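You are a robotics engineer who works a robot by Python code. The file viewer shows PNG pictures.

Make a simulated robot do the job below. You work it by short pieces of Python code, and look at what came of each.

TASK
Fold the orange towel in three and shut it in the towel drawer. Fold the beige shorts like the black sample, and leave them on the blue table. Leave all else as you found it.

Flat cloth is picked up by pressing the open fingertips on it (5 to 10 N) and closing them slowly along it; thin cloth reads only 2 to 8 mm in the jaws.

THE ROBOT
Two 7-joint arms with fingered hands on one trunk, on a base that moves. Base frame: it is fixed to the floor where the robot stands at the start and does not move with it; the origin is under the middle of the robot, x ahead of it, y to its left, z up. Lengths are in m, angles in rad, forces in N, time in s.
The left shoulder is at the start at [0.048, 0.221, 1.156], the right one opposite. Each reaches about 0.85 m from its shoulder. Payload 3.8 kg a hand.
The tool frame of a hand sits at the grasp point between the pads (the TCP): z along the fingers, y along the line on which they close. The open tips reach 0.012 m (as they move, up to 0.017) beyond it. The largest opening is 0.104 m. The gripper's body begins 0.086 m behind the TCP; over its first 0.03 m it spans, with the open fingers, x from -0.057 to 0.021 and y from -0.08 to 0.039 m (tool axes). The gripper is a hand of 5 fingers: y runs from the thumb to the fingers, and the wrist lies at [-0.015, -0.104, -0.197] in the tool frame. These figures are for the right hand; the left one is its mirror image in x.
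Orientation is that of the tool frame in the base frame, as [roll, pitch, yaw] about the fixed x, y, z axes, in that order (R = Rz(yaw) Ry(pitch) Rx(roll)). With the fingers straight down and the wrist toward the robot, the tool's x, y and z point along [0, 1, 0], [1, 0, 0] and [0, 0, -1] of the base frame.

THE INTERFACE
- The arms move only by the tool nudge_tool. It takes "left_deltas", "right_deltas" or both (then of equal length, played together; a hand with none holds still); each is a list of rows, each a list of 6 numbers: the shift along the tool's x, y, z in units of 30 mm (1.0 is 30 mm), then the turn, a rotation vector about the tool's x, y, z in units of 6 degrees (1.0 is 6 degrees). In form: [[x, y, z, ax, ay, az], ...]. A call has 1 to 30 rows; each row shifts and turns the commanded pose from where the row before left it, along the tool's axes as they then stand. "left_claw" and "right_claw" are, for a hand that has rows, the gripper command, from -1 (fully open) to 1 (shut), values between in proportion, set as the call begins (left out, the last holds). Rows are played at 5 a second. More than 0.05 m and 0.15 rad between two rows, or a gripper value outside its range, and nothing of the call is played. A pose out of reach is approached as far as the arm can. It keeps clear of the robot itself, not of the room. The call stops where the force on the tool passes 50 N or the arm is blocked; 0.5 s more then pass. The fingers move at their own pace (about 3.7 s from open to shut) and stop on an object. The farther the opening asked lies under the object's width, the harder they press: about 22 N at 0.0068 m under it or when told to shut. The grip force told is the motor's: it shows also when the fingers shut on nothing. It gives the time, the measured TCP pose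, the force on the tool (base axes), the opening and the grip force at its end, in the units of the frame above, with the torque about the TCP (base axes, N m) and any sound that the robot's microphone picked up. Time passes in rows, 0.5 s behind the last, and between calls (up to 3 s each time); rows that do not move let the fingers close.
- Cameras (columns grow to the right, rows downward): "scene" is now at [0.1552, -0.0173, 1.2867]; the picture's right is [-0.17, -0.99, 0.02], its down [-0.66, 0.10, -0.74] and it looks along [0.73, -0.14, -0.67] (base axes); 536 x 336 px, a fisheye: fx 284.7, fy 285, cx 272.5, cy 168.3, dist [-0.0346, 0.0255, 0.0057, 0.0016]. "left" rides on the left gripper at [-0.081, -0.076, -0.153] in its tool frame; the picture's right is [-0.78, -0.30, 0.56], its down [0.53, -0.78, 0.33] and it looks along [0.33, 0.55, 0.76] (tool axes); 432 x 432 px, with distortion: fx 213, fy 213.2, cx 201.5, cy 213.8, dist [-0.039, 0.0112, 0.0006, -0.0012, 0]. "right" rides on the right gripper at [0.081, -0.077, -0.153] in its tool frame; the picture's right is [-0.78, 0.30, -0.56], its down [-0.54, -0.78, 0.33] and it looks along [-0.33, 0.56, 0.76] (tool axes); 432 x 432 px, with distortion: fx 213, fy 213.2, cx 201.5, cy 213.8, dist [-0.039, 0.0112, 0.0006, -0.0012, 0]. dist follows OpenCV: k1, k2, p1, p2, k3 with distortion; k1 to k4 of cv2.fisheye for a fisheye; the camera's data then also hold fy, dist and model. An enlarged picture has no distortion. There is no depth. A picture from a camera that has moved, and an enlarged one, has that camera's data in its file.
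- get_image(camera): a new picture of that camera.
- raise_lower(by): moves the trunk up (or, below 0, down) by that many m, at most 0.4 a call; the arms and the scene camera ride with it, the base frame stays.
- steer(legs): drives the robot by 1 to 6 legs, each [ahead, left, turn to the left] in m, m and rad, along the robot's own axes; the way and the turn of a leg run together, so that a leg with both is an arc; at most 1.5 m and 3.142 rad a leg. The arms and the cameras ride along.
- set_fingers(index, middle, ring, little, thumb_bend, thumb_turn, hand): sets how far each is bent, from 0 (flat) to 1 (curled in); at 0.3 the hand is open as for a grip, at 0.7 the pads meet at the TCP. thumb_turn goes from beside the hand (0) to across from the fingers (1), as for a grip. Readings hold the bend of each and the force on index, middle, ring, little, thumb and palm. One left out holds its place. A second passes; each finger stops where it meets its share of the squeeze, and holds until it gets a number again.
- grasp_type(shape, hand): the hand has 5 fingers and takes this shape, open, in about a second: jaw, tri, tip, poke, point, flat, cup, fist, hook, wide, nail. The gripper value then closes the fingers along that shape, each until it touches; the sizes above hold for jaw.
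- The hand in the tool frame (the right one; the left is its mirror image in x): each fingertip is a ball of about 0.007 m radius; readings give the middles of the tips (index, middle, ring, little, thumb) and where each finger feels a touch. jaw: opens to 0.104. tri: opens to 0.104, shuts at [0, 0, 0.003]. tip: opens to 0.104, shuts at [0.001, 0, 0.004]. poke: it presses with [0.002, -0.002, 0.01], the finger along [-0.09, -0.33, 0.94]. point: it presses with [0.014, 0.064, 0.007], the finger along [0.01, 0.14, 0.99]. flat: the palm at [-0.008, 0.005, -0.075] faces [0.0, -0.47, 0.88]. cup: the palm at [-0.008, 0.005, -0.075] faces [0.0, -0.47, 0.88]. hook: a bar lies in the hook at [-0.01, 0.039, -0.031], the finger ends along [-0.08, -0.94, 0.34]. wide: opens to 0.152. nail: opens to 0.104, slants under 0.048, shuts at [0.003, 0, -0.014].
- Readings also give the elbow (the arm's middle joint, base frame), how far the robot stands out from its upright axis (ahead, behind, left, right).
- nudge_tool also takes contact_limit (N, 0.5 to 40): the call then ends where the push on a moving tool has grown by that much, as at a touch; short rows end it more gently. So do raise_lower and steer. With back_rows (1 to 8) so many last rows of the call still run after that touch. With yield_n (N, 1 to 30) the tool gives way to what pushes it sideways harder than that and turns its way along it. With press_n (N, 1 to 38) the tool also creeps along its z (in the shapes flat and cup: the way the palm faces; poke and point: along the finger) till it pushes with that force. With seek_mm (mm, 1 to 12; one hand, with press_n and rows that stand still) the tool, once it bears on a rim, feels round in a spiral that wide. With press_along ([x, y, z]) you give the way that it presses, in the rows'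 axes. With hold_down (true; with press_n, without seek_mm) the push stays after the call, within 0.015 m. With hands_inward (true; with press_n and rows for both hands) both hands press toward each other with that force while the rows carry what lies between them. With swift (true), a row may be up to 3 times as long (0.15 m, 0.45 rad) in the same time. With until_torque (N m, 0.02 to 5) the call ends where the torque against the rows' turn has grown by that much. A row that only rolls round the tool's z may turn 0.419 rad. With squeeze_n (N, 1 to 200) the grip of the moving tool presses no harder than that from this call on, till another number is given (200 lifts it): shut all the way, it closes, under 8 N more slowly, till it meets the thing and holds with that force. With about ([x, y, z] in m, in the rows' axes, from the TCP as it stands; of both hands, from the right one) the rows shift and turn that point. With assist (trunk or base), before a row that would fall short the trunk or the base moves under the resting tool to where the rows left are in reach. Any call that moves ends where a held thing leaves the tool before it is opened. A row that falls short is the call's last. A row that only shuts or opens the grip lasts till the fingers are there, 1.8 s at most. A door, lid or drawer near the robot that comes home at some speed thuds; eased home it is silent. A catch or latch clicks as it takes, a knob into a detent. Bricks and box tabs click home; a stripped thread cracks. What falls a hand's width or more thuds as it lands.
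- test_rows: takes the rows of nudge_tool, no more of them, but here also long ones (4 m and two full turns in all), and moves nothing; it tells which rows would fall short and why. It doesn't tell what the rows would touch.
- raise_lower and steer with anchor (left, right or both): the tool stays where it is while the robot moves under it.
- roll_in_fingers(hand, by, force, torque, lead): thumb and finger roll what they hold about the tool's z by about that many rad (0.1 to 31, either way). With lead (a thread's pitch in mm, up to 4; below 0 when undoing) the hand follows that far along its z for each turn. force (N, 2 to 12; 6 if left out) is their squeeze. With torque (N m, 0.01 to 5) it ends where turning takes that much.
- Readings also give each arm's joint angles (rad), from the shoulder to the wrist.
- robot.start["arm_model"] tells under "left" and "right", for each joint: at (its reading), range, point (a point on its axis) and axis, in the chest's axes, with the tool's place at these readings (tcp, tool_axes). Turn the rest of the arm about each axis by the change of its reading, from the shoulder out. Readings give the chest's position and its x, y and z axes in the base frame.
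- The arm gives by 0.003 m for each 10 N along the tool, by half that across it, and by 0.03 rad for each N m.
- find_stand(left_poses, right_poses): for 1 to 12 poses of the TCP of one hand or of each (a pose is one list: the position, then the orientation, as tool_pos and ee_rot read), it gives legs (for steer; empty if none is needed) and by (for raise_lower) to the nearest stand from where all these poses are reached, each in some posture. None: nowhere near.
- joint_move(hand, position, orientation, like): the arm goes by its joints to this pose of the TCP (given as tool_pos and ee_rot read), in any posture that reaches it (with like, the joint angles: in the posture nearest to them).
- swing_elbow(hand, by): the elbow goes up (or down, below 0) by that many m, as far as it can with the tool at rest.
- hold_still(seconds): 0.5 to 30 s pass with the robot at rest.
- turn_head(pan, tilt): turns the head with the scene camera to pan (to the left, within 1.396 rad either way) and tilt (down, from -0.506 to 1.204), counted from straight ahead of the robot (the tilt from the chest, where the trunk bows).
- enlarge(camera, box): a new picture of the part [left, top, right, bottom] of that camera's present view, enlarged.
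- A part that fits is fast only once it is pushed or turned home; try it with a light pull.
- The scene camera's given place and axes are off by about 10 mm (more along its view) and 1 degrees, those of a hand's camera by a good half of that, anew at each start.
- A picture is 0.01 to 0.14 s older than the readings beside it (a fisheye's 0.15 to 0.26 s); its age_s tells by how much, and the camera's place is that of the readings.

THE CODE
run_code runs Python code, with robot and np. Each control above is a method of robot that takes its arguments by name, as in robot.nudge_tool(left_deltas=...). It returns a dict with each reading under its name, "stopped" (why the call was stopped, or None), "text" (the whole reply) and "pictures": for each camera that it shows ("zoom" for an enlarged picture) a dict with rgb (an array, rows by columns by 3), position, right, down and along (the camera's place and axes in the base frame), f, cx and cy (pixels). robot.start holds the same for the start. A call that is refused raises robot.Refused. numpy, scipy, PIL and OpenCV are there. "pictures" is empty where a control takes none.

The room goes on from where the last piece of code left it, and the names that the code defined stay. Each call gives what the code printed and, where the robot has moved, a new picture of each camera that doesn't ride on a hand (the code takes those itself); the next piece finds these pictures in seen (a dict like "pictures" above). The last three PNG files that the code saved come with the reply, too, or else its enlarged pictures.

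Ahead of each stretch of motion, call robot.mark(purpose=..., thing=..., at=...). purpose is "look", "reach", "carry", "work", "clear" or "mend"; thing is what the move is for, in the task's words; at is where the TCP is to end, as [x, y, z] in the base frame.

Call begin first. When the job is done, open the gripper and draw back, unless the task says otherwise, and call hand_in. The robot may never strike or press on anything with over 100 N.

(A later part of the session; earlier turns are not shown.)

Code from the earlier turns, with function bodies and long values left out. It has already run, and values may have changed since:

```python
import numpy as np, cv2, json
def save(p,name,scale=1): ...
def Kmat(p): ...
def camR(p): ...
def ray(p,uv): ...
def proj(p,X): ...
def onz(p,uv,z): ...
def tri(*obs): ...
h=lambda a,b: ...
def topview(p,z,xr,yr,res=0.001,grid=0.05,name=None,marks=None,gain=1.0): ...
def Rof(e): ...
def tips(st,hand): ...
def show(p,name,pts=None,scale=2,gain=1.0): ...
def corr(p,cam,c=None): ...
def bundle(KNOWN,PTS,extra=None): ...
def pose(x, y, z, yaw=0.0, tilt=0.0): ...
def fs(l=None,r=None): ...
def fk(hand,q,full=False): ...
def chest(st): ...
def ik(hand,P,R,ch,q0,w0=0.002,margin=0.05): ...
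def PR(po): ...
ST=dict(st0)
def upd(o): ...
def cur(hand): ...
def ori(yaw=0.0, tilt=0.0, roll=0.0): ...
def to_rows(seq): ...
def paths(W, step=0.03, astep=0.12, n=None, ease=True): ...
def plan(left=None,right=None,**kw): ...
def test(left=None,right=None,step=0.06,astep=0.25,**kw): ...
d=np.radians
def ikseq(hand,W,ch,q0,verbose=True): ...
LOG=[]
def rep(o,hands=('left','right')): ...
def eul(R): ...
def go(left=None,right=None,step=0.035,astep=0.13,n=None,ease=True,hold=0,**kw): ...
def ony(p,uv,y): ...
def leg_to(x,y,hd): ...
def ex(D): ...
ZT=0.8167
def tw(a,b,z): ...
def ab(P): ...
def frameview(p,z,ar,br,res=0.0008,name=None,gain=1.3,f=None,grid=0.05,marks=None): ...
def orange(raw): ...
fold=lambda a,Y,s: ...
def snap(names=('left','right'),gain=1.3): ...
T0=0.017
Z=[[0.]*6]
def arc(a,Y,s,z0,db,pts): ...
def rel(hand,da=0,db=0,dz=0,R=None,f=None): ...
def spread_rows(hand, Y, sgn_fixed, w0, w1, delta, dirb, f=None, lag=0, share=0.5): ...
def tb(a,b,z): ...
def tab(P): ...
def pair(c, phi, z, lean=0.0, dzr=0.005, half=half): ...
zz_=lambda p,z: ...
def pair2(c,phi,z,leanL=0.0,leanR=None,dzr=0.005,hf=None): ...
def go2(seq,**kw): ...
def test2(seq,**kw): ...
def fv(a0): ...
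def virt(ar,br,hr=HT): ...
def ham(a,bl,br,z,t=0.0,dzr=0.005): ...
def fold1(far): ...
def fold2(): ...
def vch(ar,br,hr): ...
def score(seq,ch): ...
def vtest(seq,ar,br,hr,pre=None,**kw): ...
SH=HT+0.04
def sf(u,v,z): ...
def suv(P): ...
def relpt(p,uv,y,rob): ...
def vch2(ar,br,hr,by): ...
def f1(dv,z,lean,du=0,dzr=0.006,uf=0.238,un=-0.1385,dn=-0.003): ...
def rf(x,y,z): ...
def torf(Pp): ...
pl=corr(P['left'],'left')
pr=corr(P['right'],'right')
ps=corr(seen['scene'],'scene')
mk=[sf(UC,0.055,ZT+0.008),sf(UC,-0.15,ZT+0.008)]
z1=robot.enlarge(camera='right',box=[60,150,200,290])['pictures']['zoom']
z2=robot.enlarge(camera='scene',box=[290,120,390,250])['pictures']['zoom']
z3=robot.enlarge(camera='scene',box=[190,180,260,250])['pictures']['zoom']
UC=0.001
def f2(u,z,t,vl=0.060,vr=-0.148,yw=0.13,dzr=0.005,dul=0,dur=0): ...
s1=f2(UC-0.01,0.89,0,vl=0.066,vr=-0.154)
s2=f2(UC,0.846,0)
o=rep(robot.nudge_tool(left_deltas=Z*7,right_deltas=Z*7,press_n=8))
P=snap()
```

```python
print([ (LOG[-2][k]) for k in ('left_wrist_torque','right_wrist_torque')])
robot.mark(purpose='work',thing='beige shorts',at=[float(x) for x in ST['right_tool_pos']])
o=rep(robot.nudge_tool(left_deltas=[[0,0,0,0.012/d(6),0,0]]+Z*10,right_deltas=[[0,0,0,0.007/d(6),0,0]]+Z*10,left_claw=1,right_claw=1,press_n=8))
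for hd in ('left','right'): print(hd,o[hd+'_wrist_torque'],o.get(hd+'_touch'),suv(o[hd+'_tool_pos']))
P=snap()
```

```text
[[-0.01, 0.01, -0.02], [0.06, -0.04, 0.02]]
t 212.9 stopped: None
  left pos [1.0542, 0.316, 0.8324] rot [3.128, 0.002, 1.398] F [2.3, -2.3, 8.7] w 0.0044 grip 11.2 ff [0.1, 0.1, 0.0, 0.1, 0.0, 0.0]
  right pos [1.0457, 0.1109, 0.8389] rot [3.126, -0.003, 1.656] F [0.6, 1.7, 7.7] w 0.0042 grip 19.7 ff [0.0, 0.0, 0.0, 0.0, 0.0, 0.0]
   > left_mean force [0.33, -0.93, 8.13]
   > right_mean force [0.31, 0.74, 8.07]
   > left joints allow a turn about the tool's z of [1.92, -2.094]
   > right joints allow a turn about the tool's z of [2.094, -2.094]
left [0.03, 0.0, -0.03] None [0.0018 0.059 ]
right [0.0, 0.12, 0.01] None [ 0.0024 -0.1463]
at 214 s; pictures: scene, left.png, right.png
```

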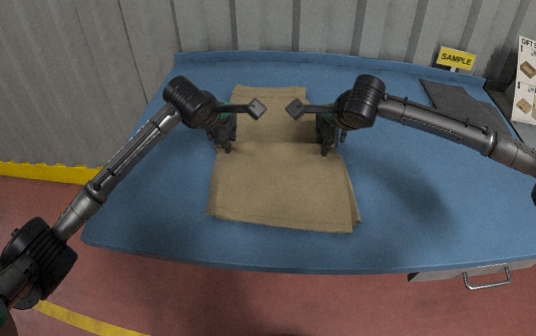

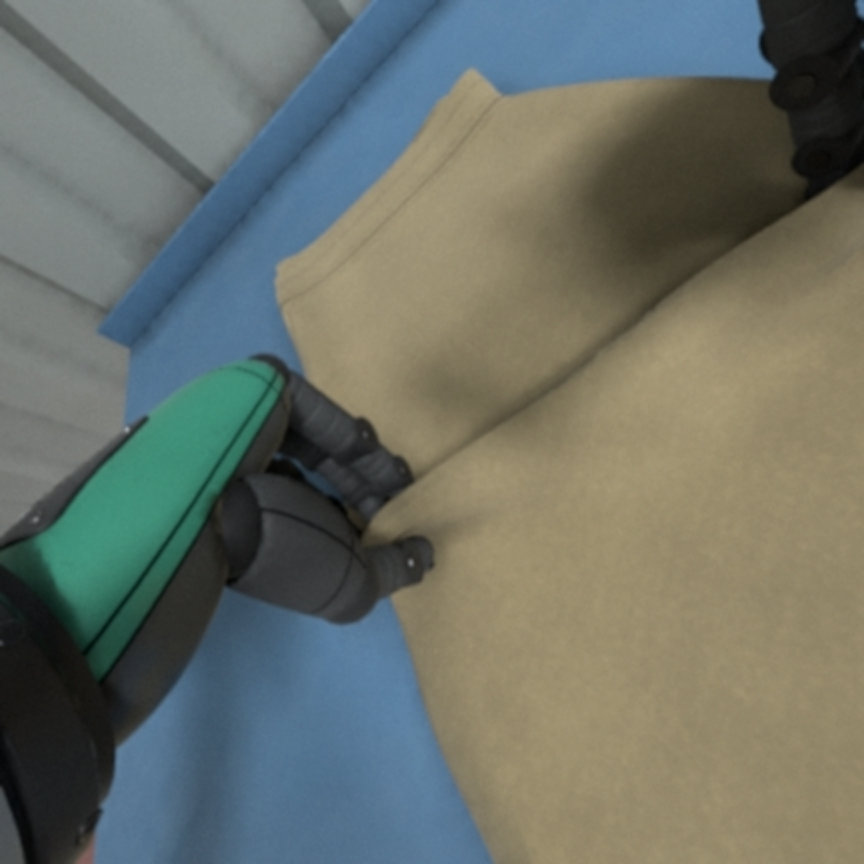

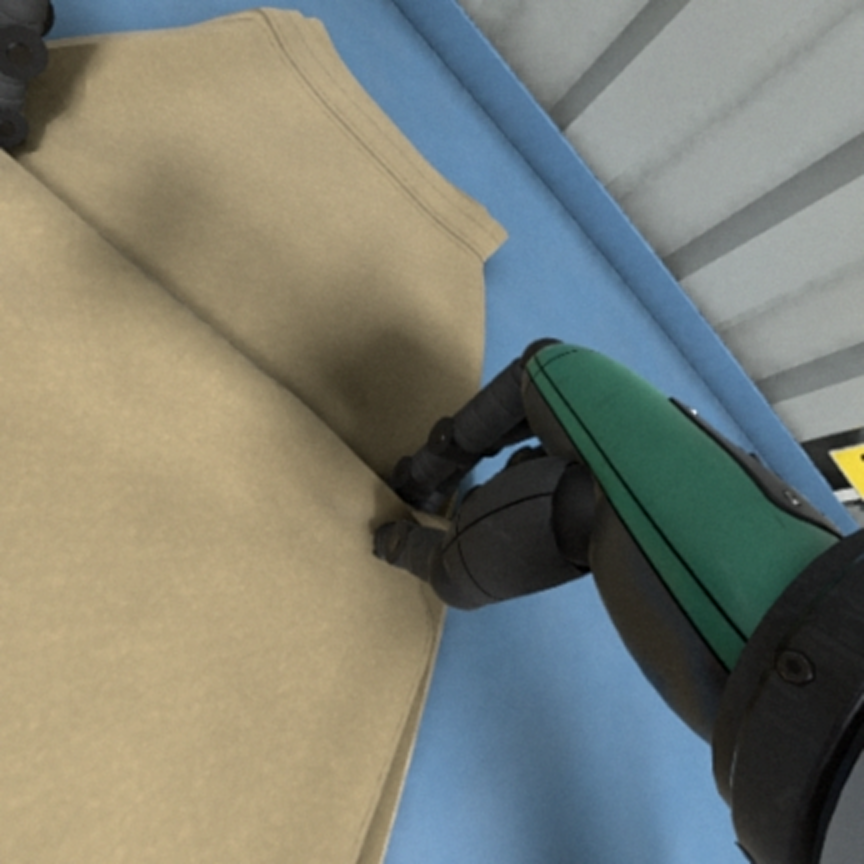

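```python
VL,VR=0.060,-0.1475
g1=f2(UC+0.025,0.895,0.05,vl=VL,vr=VR)
rows=plan([g1[0]],[g1[1]],step=0.015,astep=0.13,n=None,ease=True)
for k in rows: rows[k]=[[0.]*6]*2+rows[k]
robot.mark(purpose='work',thing='beige shorts',at=[float(x) for x in f2(0.11,1.075,0.2)[1][0]])
o=rep(robot.nudge_tool(**rows))
P=snap()
z2=robot.enlarge(camera='scene',box=[180,70,380,260])['pictures']['zoom']; show(z2,'z2.png',gain=1.4)
```

```text
t 216.6 stopped: None
  left pos [1.0782, 0.3158, 0.8889] rot [3.084, -0.003, 1.395] F [-0.1, -3.0, -0.5] w 0.0 grip 22.1 ff [0.1, 0.0, 0.0, 0.0, 0.0, 0.0]
  right pos [1.0682, 0.1087, 0.8942] rot [3.084, -0.002, 1.657] F [0.3, 2.8, -0.6] w 0.0 grip 22.0 ff [0.1, 0.0, 0.1, 0.1, 0.0, 0.1]
   > left joints allow a turn about the tool's z of [1.92, -2.094]
   > right joints allow a turn about the tool's z of [2.094, -2.094]
at 217 s; pictures: scene, left.png, right.png, z2.png
```

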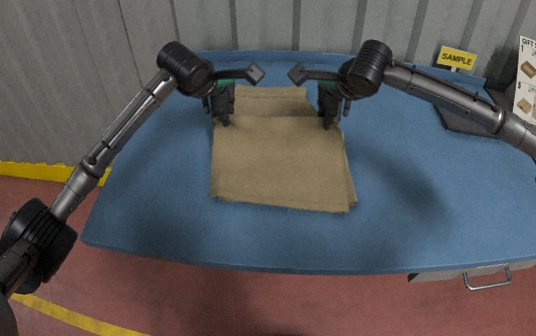

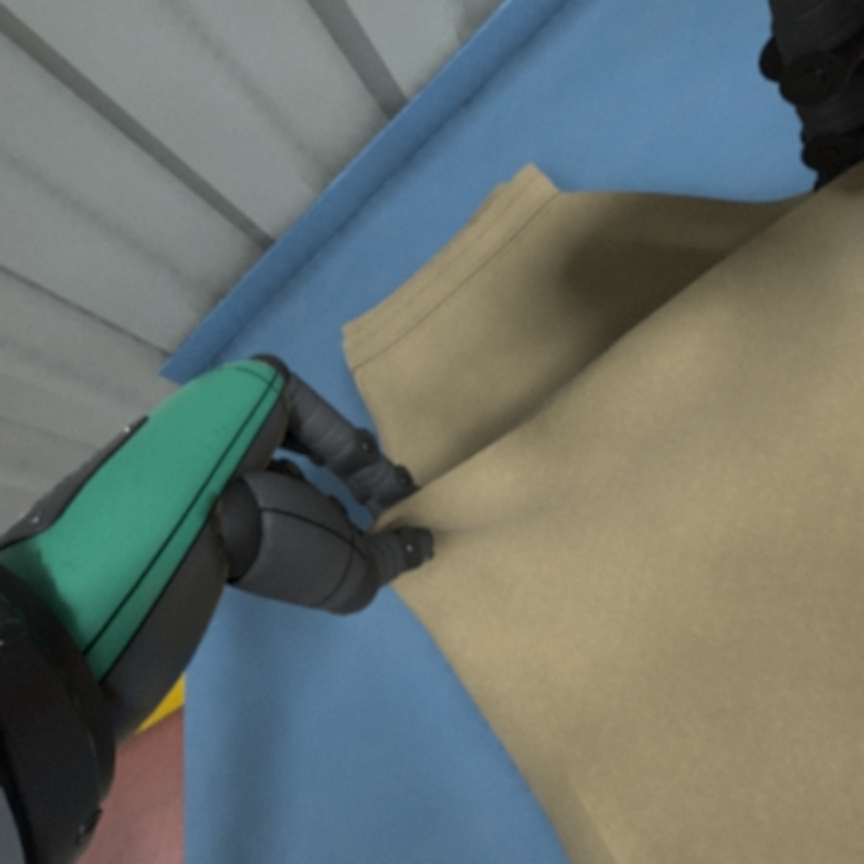

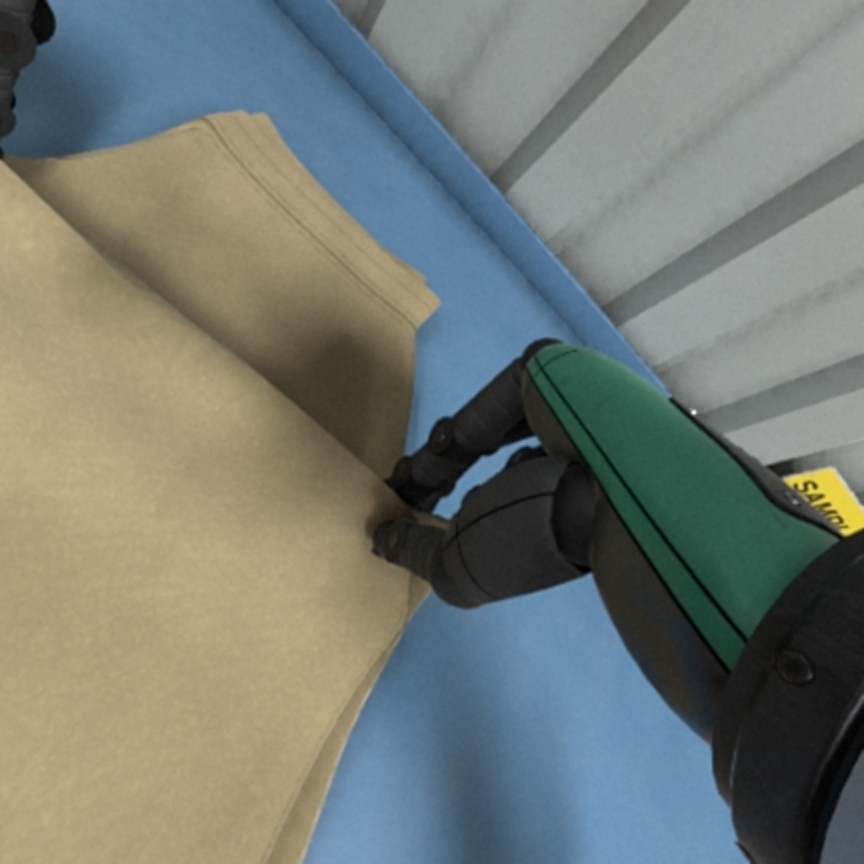

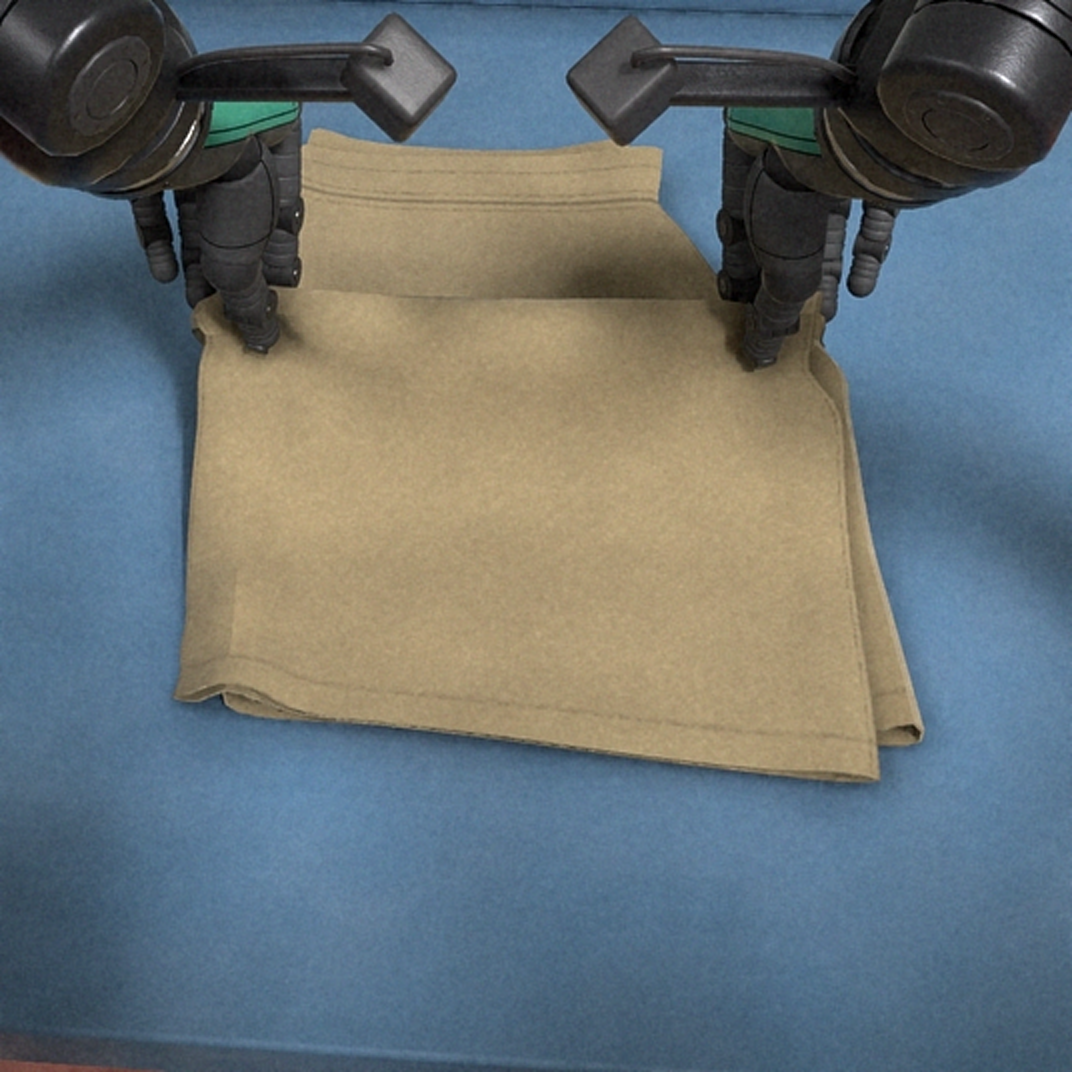

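```python
VL,VR=0.0575,-0.1455
g2=f2(0.075,0.975,0.12,vl=VL,vr=VR); g3=f2(0.115,1.058,0.2,vl=VL,vr=VR); g4=f2(-0.115,0.852,0.5,vl=VL,vr=VR)
print(test2([g2,g3,g4]))
o=go2([g2,g3],step=0.022)
P=snap()
z2=robot.enlarge(camera='scene',box=[160,0,380,200])['pictures']['zoom']; show(z2,'z2.png',gain=1.4)
```

```text
every row is in reach
t 219.1 stopped: None
  left pos [1.1676, 0.3105, 1.0584] rot [2.925, 0.003, 1.395] F [-0.1, -0.5, -1.3] w 0.0 grip 22.1 ff [0.1, 0.0, 0.0, 0.0, 0.1, 0.0]
  right pos [1.1582, 0.1062, 1.064] rot [2.92, 0.0, 1.656] F [0.0, 0.4, -1.4] w 0.0 grip 21.9 ff [0.0, 0.0, 0.0, 0.1, 0.0, 0.0]
   > left joints allow a turn about the tool's z of [1.222, -1.396]
   > right joints allow a turn about the tool's z of [1.571, -1.396]
at 221 s; pictures: scene, left.png, right.png, z2.png
```

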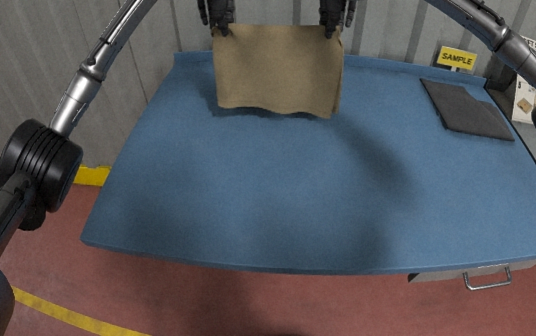

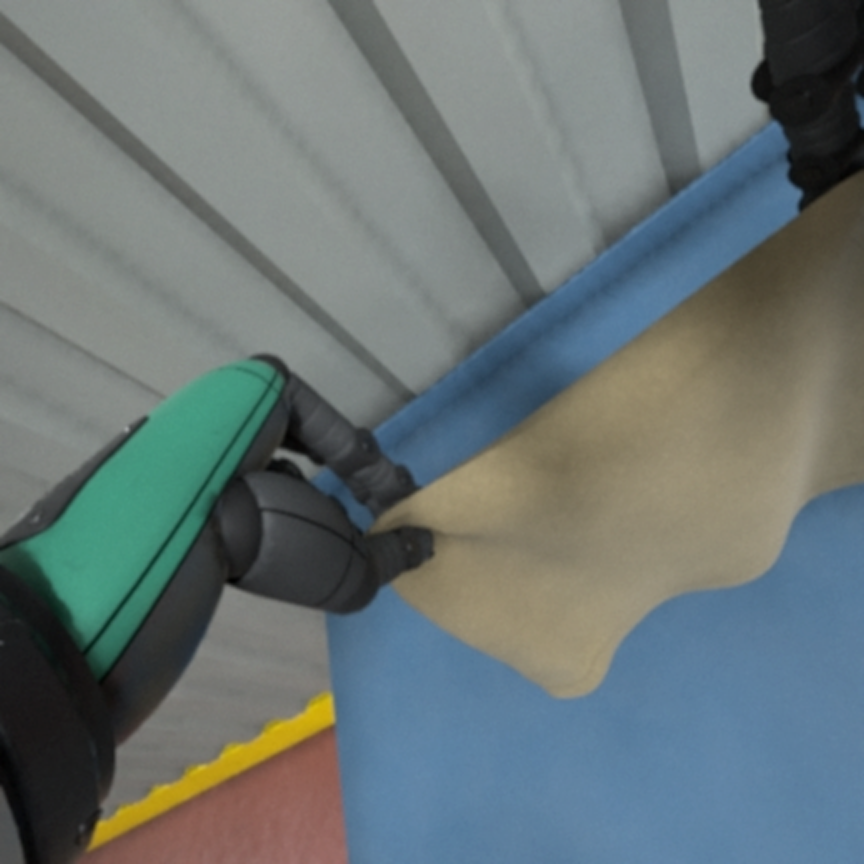

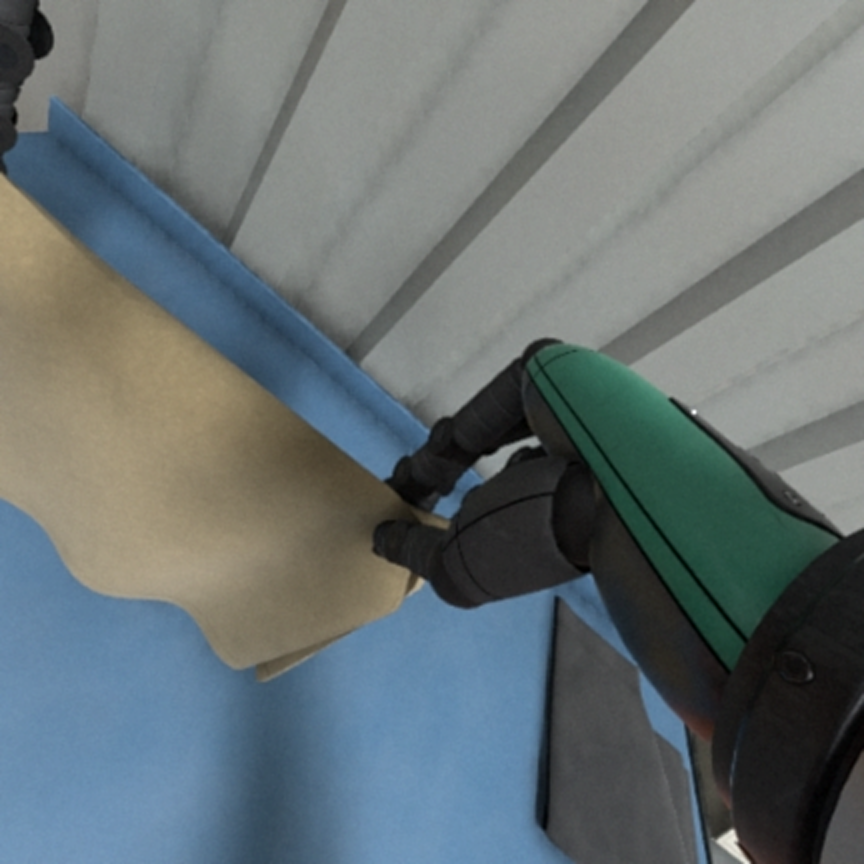

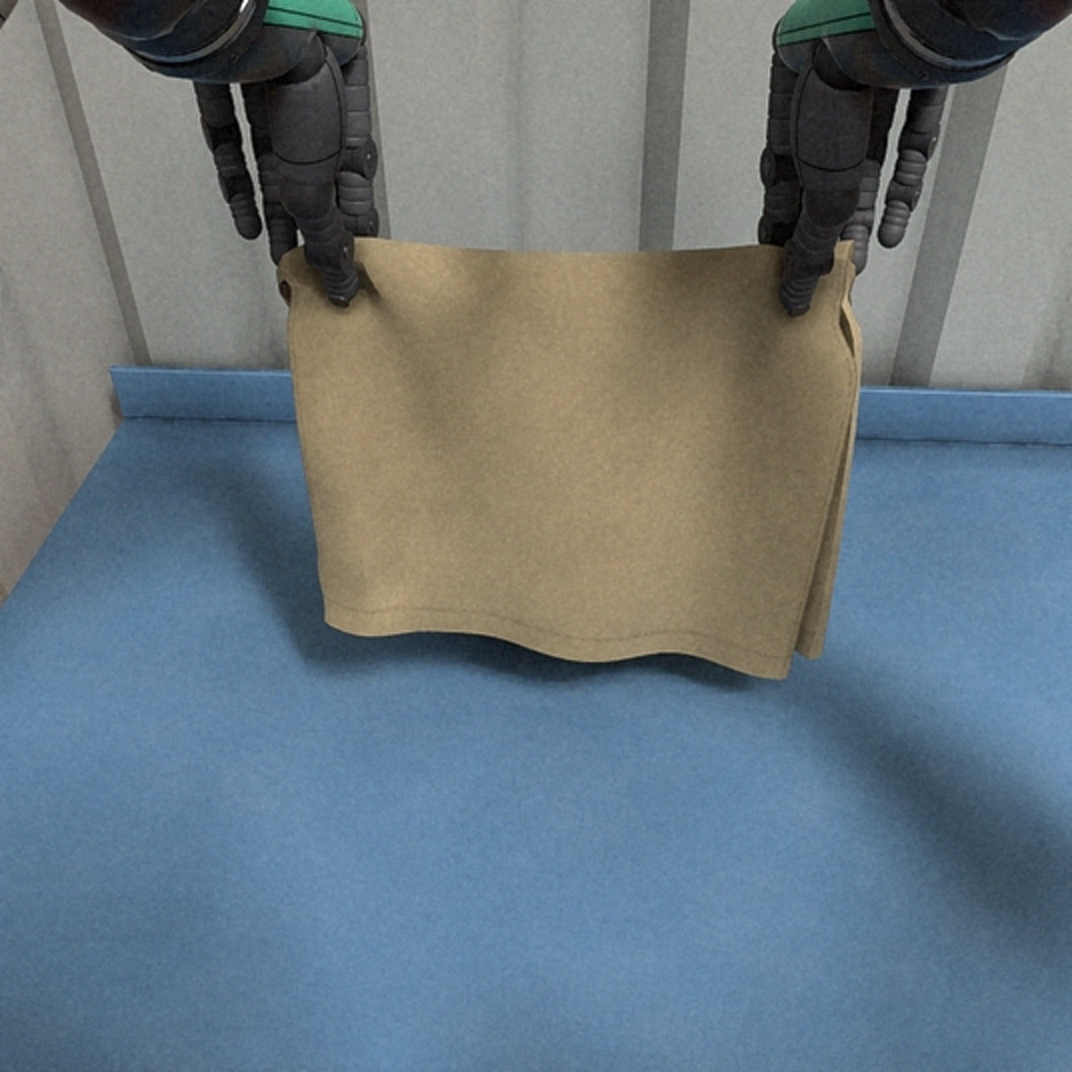

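```python
pl=corr(P['left'],'left'); pr=corr(P['right'],'right'); pz=corr(z2,'scene')
for nm,a_,pp,b_ in (('outer',(788,679),pr,(240,669)),('outer2',(820,658),pr,(262,681)),('inner',(327,623),pl,(550,692))):
    X,res=tri((pz,h(*a_)),(pp,h(*b_))); print(nm,res,suv(X),X[2]-ZT)
print(suv(ST['left_tool_pos']),suv(ST['right_tool_pos']))
```

```text
outer [0.0002 0.0002] [ 0.086  -0.1738] 0.023481510594036692
outer2 [0.0009 0.0009] [ 0.0818 -0.1879] 0.04208452477350799
inner [0.001 0.001] [0.0672 0.0848] 0.07283037190937514
[0.1153 0.0585] [ 0.115 -0.146]
at 221 s; pictures: none, as the robot has not moved
```

```python
VL,VR=0.0578,-0.1458
g4=f2(-0.015,0.975,0.42,vl=VL,vr=VR); g5=f2(-0.135,0.853,0.5,vl=VL,vr=VR)
g6=f2(-0.175,0.93,0.35,vl=VL+0.01,vr=VR-0.01)
t_=test2([g4,g5,g6]); print(t_)
if t_.startswith('every row'):
    robot.mark(purpose='work',thing='beige shorts',at=[float(x) for x in g5[1][0]])
    o=go2([g4,g5],step=0.02)
    P=snap()
    z2=robot.enlarge(camera='scene',box=[160,80,390,280])['pictures']['zoom']; show(z2,'z2.png',gain=1.4)
```

```text
left hand would fall short: row 8 (row 8: joint 4 at its end (1 is at the shoulder); short by 0.043 m and 0.052 rad; the last pose is in reach with the trunk moved by 0.05 m; with assist the robot looks for a place from which the rows are in reach)
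right hand would fall short: row 7, 8 (row 7: joint 4 at its end (1 is at the shoulder); short by 0.01 m and 0.017 rad; the last pose is in reach with the trunk moved by 0.05 m; with assist the robot looks for a place from which the rows are in reach)
at 222 s; pictures: scene
```

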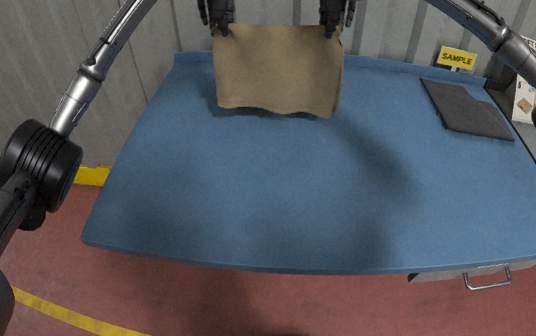

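```python
for uf_,(ur,zr,tr,dv_) in ((-0.135,(-0.16,0.895,0.35,0.0)),(-0.13,(-0.155,0.895,0.35,0.0)),(-0.125,(-0.15,0.895,0.35,0.0)),(-0.125,(-0.155,0.895,0.25,0.0))):
    g5=f2(uf_,0.853,0.5,vl=VL,vr=VR); g6=f2(ur,zr,tr,vl=VL+dv_,vr=VR-dv_); g7=f2(ur,0.99,0.05,vl=VL+0.13,vr=VR-0.13)
    print(uf_,ur,test2([g4,g5,g6,g7],step=0.03))
```

```text
-0.135 -0.16 left hand would fall short: row 14, 15, 16, 17, 18, 19 (row 14: joint 4 at its end (1 is at the shoulder); short by 0.012 m and 0.035 rad; another posture of the arm reaches the last pose; with assist the robot looks for a place from which the rows are in reach)
right hand would fall short: row 13, 14, 15, 16, 17, 18, 19 (row 13: joint 4 at its end (1 is at the shoulder); short by 0.005 m and 0.017 rad; another posture of the arm reaches the last pose; with assist the robot looks for a place from which the rows are in reach)
-0.13 -0.155 left hand would fall short: row 15, 16, 17, 18, 19 (row 15: joint 4 at its end (1 is at the shoulder); short by 0.024 m and 0.052 rad; another posture of the arm reaches the last pose; with assist the robot looks for a place from which the rows are in reach)
right hand would fall short: row 14, 15, 16, 17, 18, 19 (row 14: joint 4 at its end (1 is at the shoulder); short by 0.018 m and 0.052 rad; another posture of the arm reaches the last pose; with assist the robot looks for a place from which the rows are in reach)
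-0.125 -0.15 right hand would fall short: row 14, 15, 16, 17, 18, 19 (row 14: joint 4 at its end (1 is at the shoulder); short by 0.006 m and 0.017 rad; another posture of the arm reaches the last pose; with assist the robot looks for a place from which the rows are in reach)
-0.125 -0.155 right hand would fall short: row 15, 16, 17 (row 15: joint 4 at its end (1 is at the shoulder); short by 0.011 m and 0.017 rad; another posture of the arm reaches the last pose; with assist the robot looks for a place from which the rows are in reach)
at 222 s; pictures: scene
```

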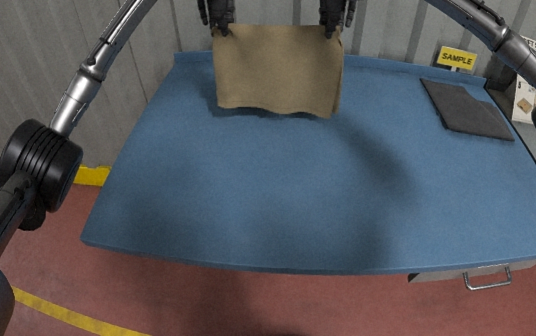

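```python
g4=f2(-0.008,0.975,0.42,vl=VL,vr=VR); g5=f2(-0.122,0.853,0.5,vl=VL,vr=VR)
g6=f2(-0.148,0.89,0.3,vl=VL+0.004,vr=VR-0.004); g7=f2(-0.115,0.99,0.0,vl=VL+0.13,vr=VR-0.13)
t_=test2([g4,g5,g6,g7],step=0.03); print(t_)
if t_.startswith('every row'):
    robot.mark(purpose='work',thing='beige shorts',at=[float(x) for x in g5[1][0]])
    o=go2([g4,g5],step=0.02)
    P=snap()
    z2=robot.enlarge(camera='scene',box=[160,80,390,280])['pictures']['zoom']; show(z2,'z2.png',gain=1.4)
```

```text
every row is in reach
t 225.8 stopped: None
  left pos [0.9297, 0.3201, 0.8535] rot [2.628, -0.003, 1.4] F [0.6, -0.1, 0.1] w 0.0 grip 21.8 ff [0.0, 0.0, 0.0, 0.0, 0.1, 0.0]
  right pos [0.9206, 0.116, 0.8592] rot [2.625, 0.008, 1.656] F [0.4, -0.1, -0.3] w 0.0 grip 21.7 ff [0.0, 0.0, 0.0, 0.0, 0.0, 0.0]
   > left joints allow a turn about the tool's z of [5.236, -1.745]
   > right joints allow a turn about the tool's z of [1.047, -1.396]
at 226 s; pictures: scene, left.png, right.png, z2.png
```

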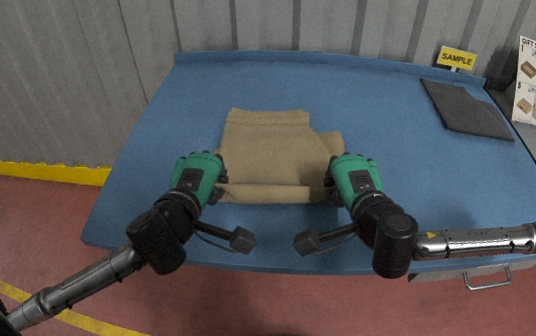

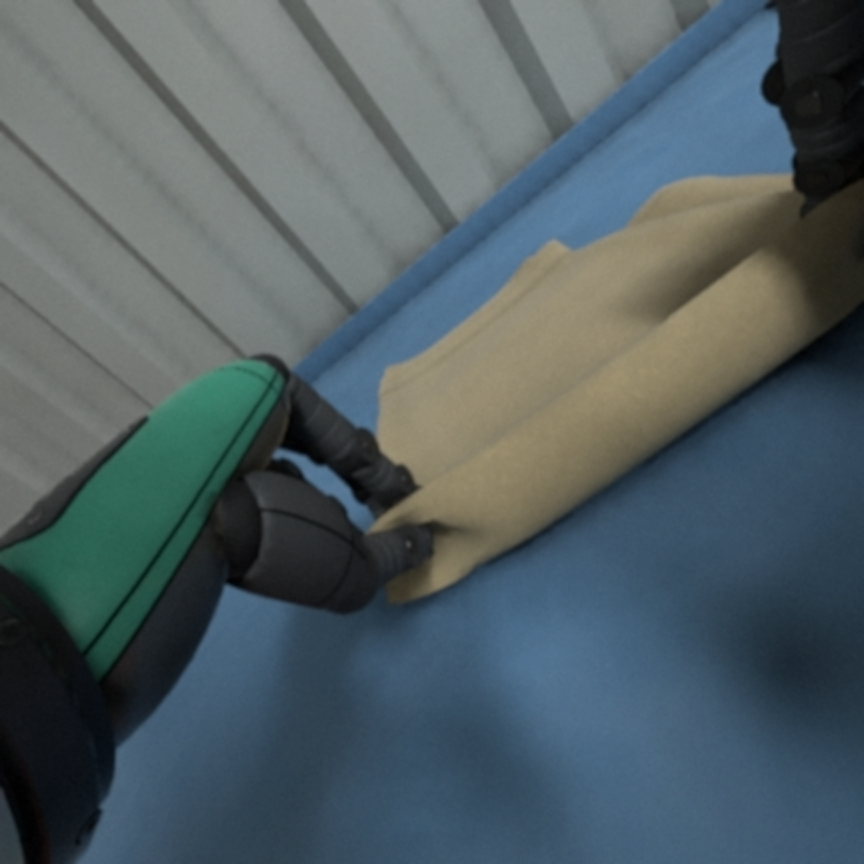

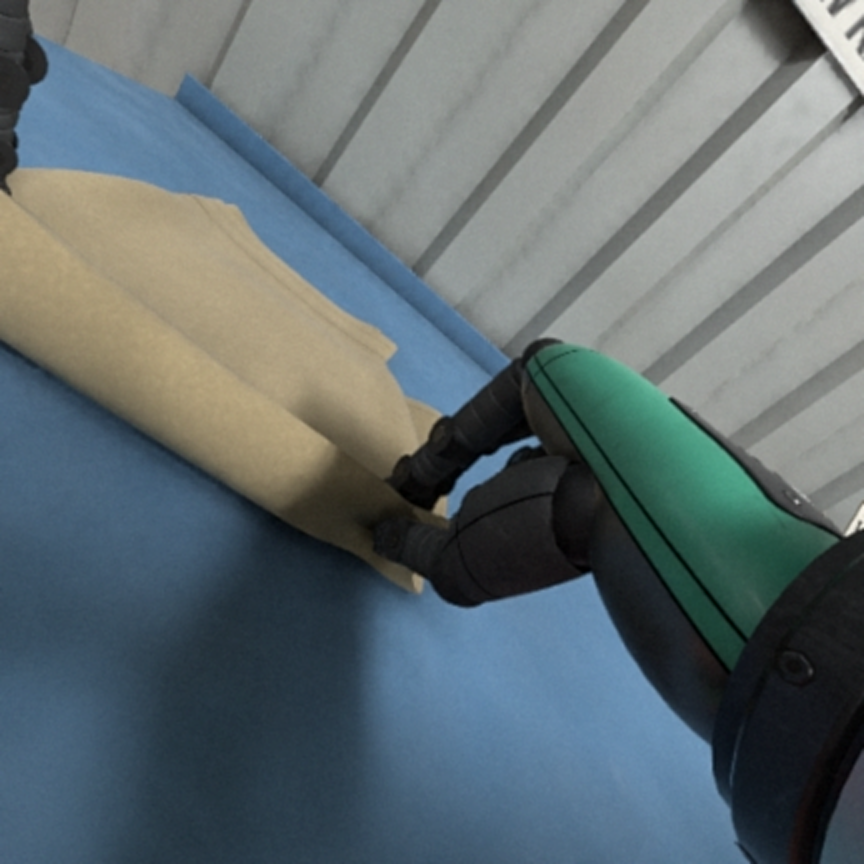

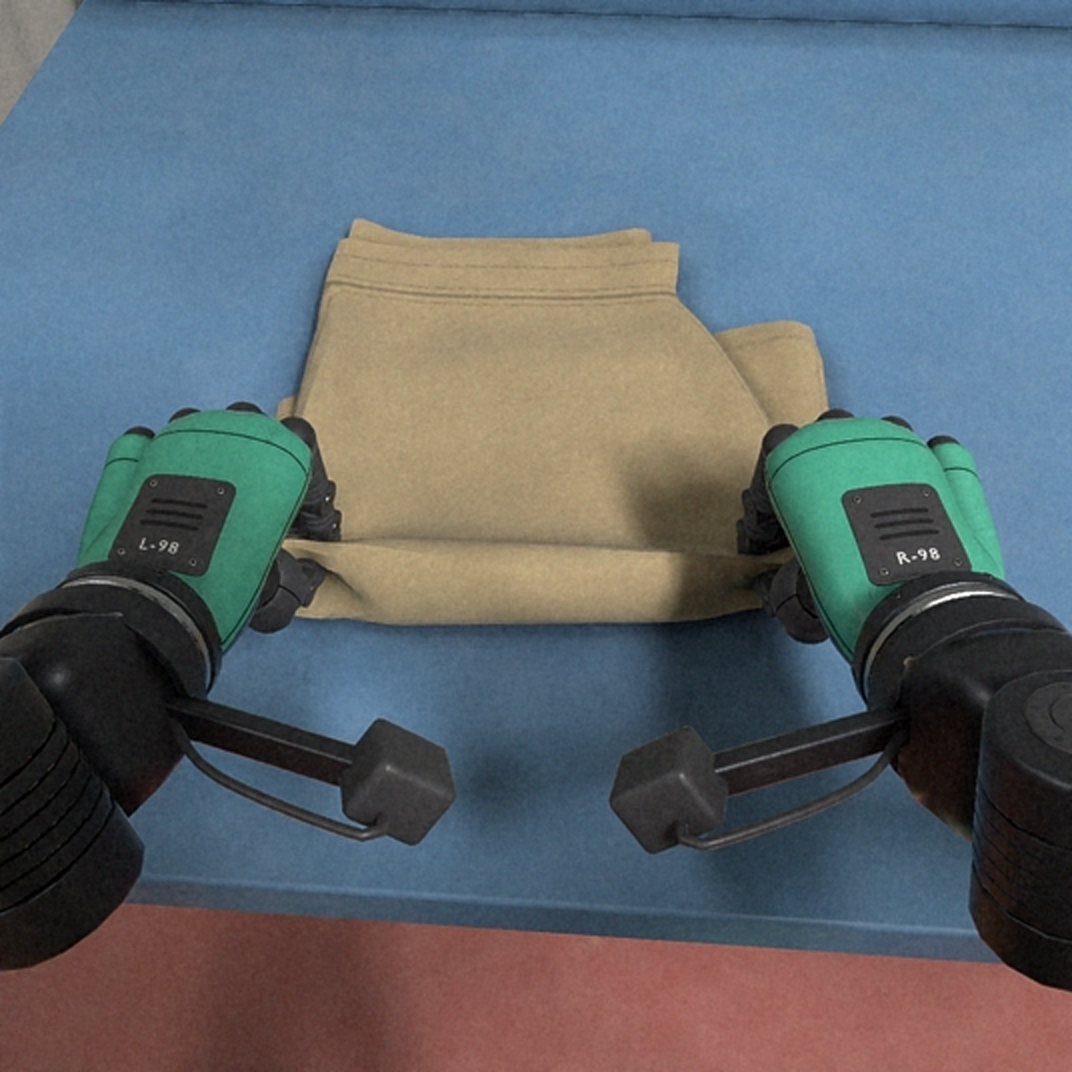

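```python
z1=robot.enlarge(camera='scene',box=[300,115,360,175])['pictures']['zoom']; show(z1,'z1.png',gain=1.5)
z3=robot.enlarge(camera='left',box=[290,60,410,180])['pictures']['zoom']; show(z3,'z3.png',gain=1.5)
_=frameview(corr(z2,'scene'),ZT+0.008,(-0.22,0.22),(-0.26,0.14),res=0.0005,name='fs.png',f=sf,gain=1.5)
```

```text
at 226 s; pictures: z1.png, z3.png, fs.png
```

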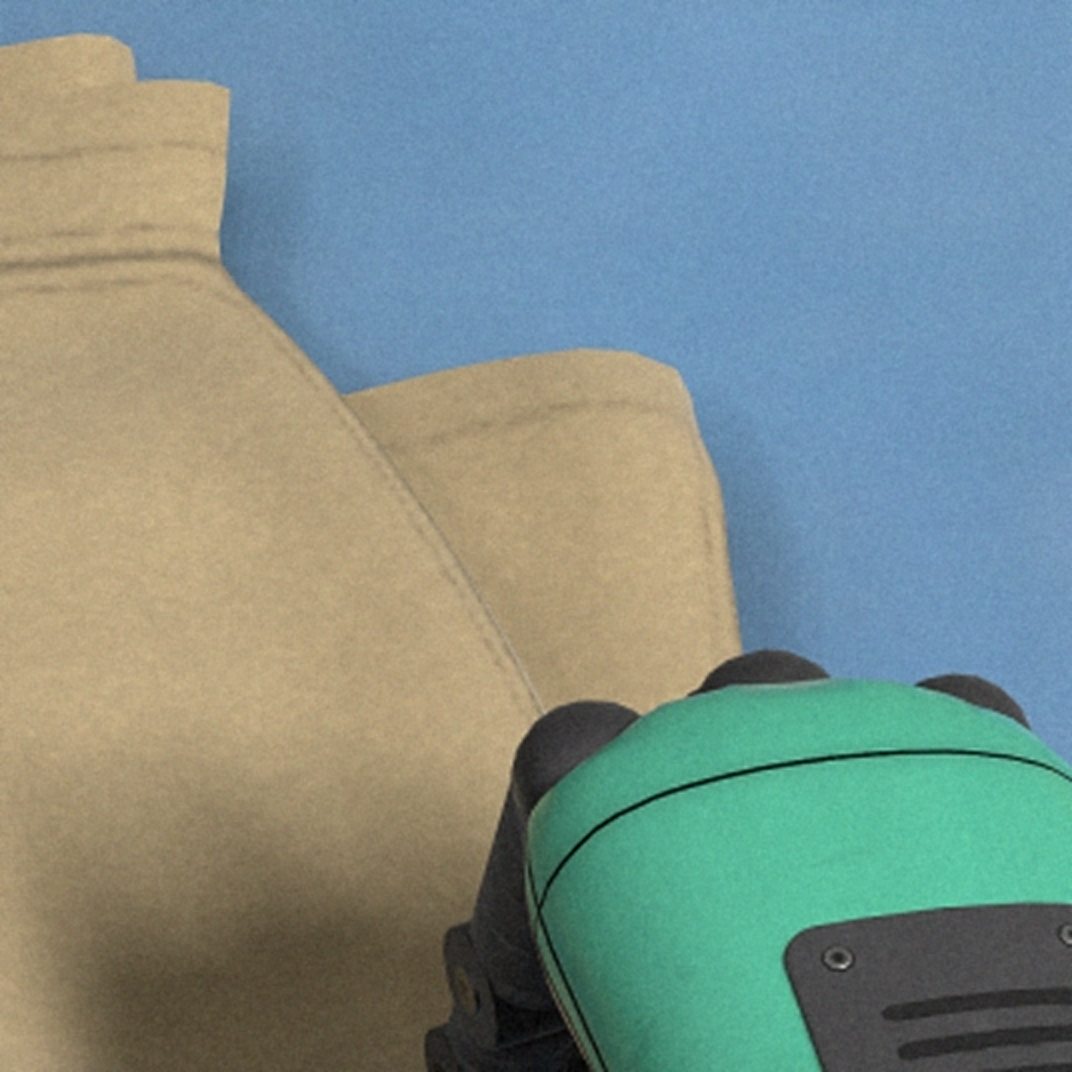

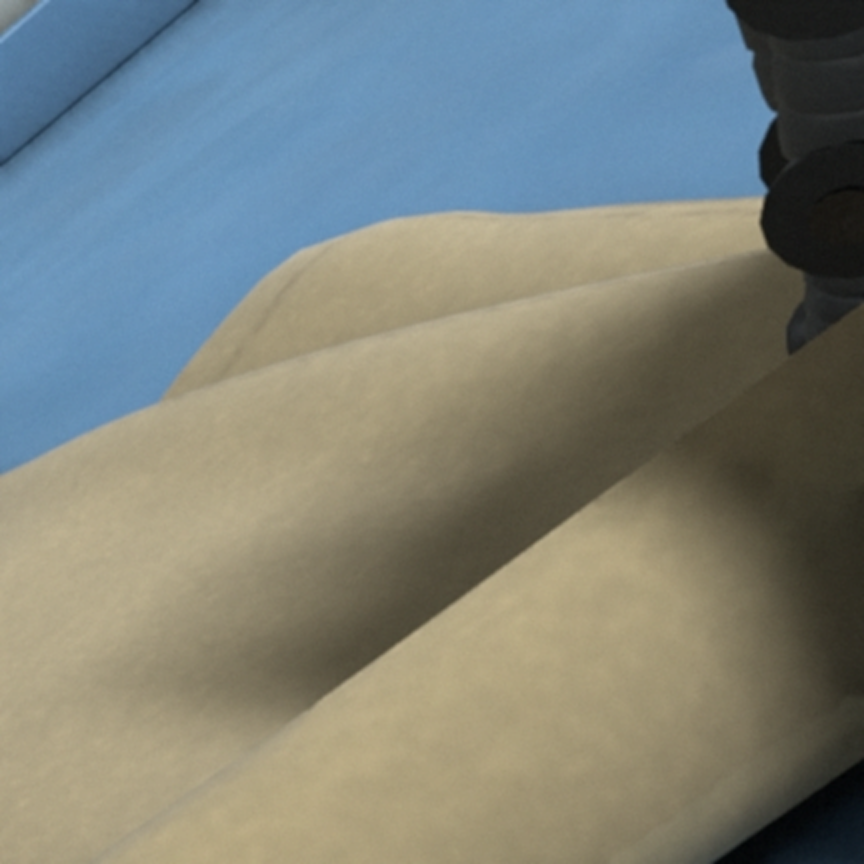

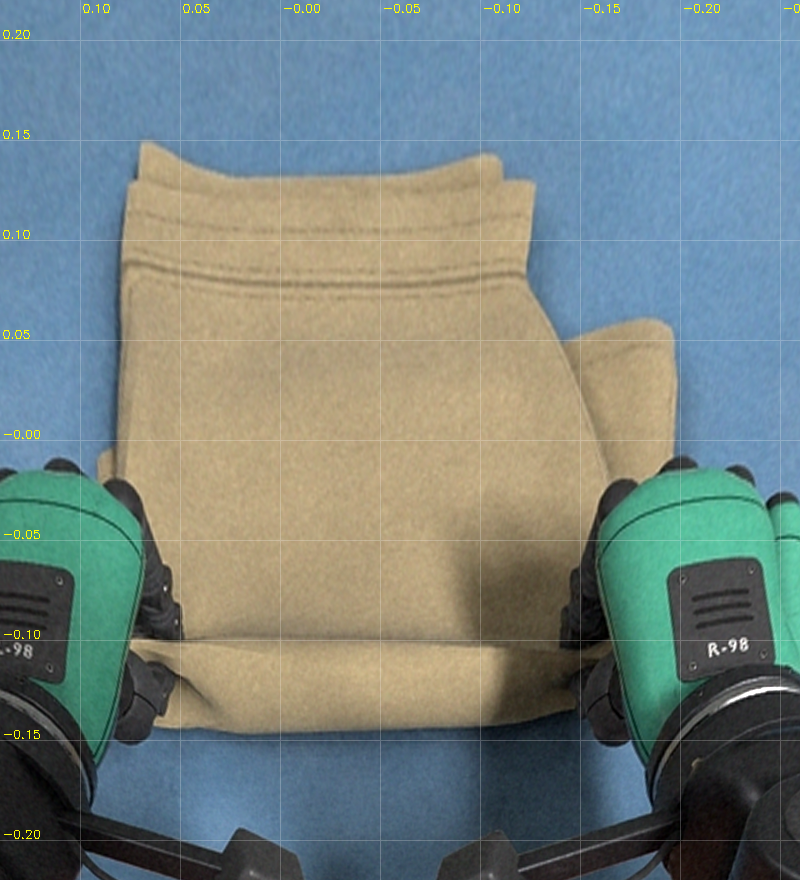

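```python
for u_,z_,t_ in ((-0.16,0.848,0.5),(-0.155,0.848,0.5),(-0.15,0.848,0.5),(-0.16,0.846,0.4),(-0.165,0.846,0.35)):
    print(u_,z_,t_,test2([f2(u_,z_,t_,vl=VL,vr=VR)],step=0.02))
print(ST['left_joint angles'],ST['right_joint angles'])
print(tips(ST,'left'),tips(ST,'right'))
X,res=tri((corr(z1,'scene'),h(680,372)),(corr(z3,'left'),h(400,218))); print(res,suv(X),X[2]-ZT)
X,res=tri((corr(z1,'scene'),h(600,348)),(corr(z3,'left'),h(305,248))); print(res,suv(X),X[2]-ZT)
```

```text
-0.16 0.848 0.5 every row is in reach
-0.155 0.848 0.5 every row is in reach
-0.15 0.848 0.5 every row is in reach
-0.16 0.846 0.4 every row is in reach
-0.165 0.846 0.35 every row is in reach
[0.248, 0.791, -0.794, 2.325, -0.346, -1.063, 1.094] [1.11, 1.011, -1.656, 2.347, -0.271, -1.25, 1.623]
[[0.9327 0.3135 0.8514]
 [0.935  0.326  0.8499]
 [0.935  0.3482 0.8532]
 [0.9327 0.3634 0.8656]
 [0.9189 0.3206 0.8444]] [[0.9237 0.1231 0.857 ]
 [0.9257 0.1092 0.8562]
 [0.924  0.0885 0.8599]
 [0.9192 0.0727 0.8708]
 [0.9084 0.1168 0.8493]]
[0.0041 0.0041] [ 0.0422 -0.1961] 0.01565980351042484
[0.0023 0.0023] [ 0.0432 -0.1812] 0.02144027166856355
at 226 s; pictures: scene
```

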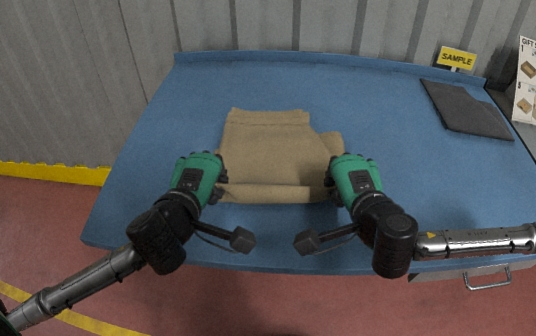

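```python
k1=f2(-0.160,0.846,0.5,vl=VL,vr=VR)
for a_,b_,c_ in (((-0.18,0.865,0.35,0.003),(-0.175,0.91,0.1,0.05),(-0.135,0.98,0,0.14)),
                 ((-0.178,0.862,0.3,0.005),(-0.17,0.90,0.05,0.06),(-0.12,0.98,0,0.15)),
                 ((-0.175,0.86,0.3,0.01),(-0.16,0.90,0.05,0.07),(-0.11,0.98,0,0.16))):
    sq=[k1]+[f2(u,z,t,vl=VL+dv,vr=VR-dv) for u,z,t,dv in (a_,b_,c_)]
    print(a_,test2(sq,step=0.02))
```

```text
(-0.18, 0.865, 0.35, 0.003) left hand would fall short: row 5, 6, 7, 8, 9, 10, 11, 12, 14 (row 5: joint 4 at its end (1 is at the shoulder); short by 0.015 m and 0.07 rad; another posture of the arm reaches the last pose; with assist the robot looks for a place from which the rows are in reach)
right hand would fall short: row 4, 5, 6, 7, 8, 9, 10, 11, 12, 13 (row 4: joint 4 at its end (1 is at the shoulder); short by 0.006 m and 0.017 rad; another posture of the arm reaches the last pose; with assist the robot looks for a place from which the rows are in reach)
(-0.178, 0.862, 0.3, 0.005) right hand would fall short: row 5, 6, 7, 8, 9, 10 (row 5: joint 4 at its end (1 is at the shoulder); short by 0.016 m and 0.07 rad; another posture of the arm reaches the last pose; with assist the robot looks for a place from which the rows are in reach)
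(-0.175, 0.86, 0.3, 0.01) right hand would fall short: row 5 (row 5: joint 4 at its end (1 is at the shoulder); short by 0.01 m and 0.035 rad; another posture of the arm reaches the last pose; with assist the robot looks for a place from which the rows are in reach)
at 226 s; pictures: scene
```

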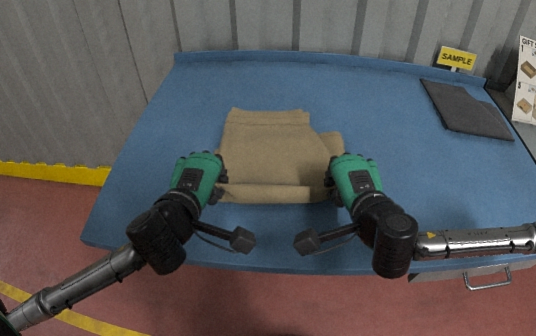

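```python
robot.mark(purpose='work',thing='beige shorts',at=[float(x) for x in k1[1][0]])
o=go2([k1],step=0.012)
P=snap()
z2=robot.enlarge(camera='scene',box=[160,80,390,280])['pictures']['zoom']; show(z2,'z2.png',gain=1.4)
print(tips(ST,'left'),tips(ST,'right'),ST['trunk travel left (down, up)'])
```

```text
t 227.4 stopped: None
  left pos [0.8932, 0.322, 0.8454] rot [2.621, 0.001, 1.396] F [0.9, 0.1, 1.0] w 0.0 grip 22.1 ff [0.1, 0.0, 0.1, 0.0, 0.0, 0.1]
  right pos [0.8836, 0.1187, 0.851] rot [2.625, -0.001, 1.655] F [0.3, 0.0, 0.4] w 0.0 grip 22.3 ff [0.1, 0.1, 0.0, 0.0, 0.1, 0.0]
   > left joints allow a turn about the tool's z of [5.411, -1.745]
   > right joints allow a turn about the tool's z of [1.745, -1.571]
[[0.8966 0.3142 0.8441]
 [0.8985 0.3279 0.8418]
 [0.8974 0.3503 0.8445]
 [0.8963 0.3653 0.8573]
 [0.8825 0.3225 0.8362]] [[0.8868 0.1258 0.8489]
 [0.8887 0.1119 0.8479]
 [0.8869 0.0912 0.8514]
 [0.8822 0.0753 0.8622]
 [0.8714 0.1196 0.8411]] [-0.235, 0.221]
at 227 s; pictures: scene, left.png, right.png, z2.png
```

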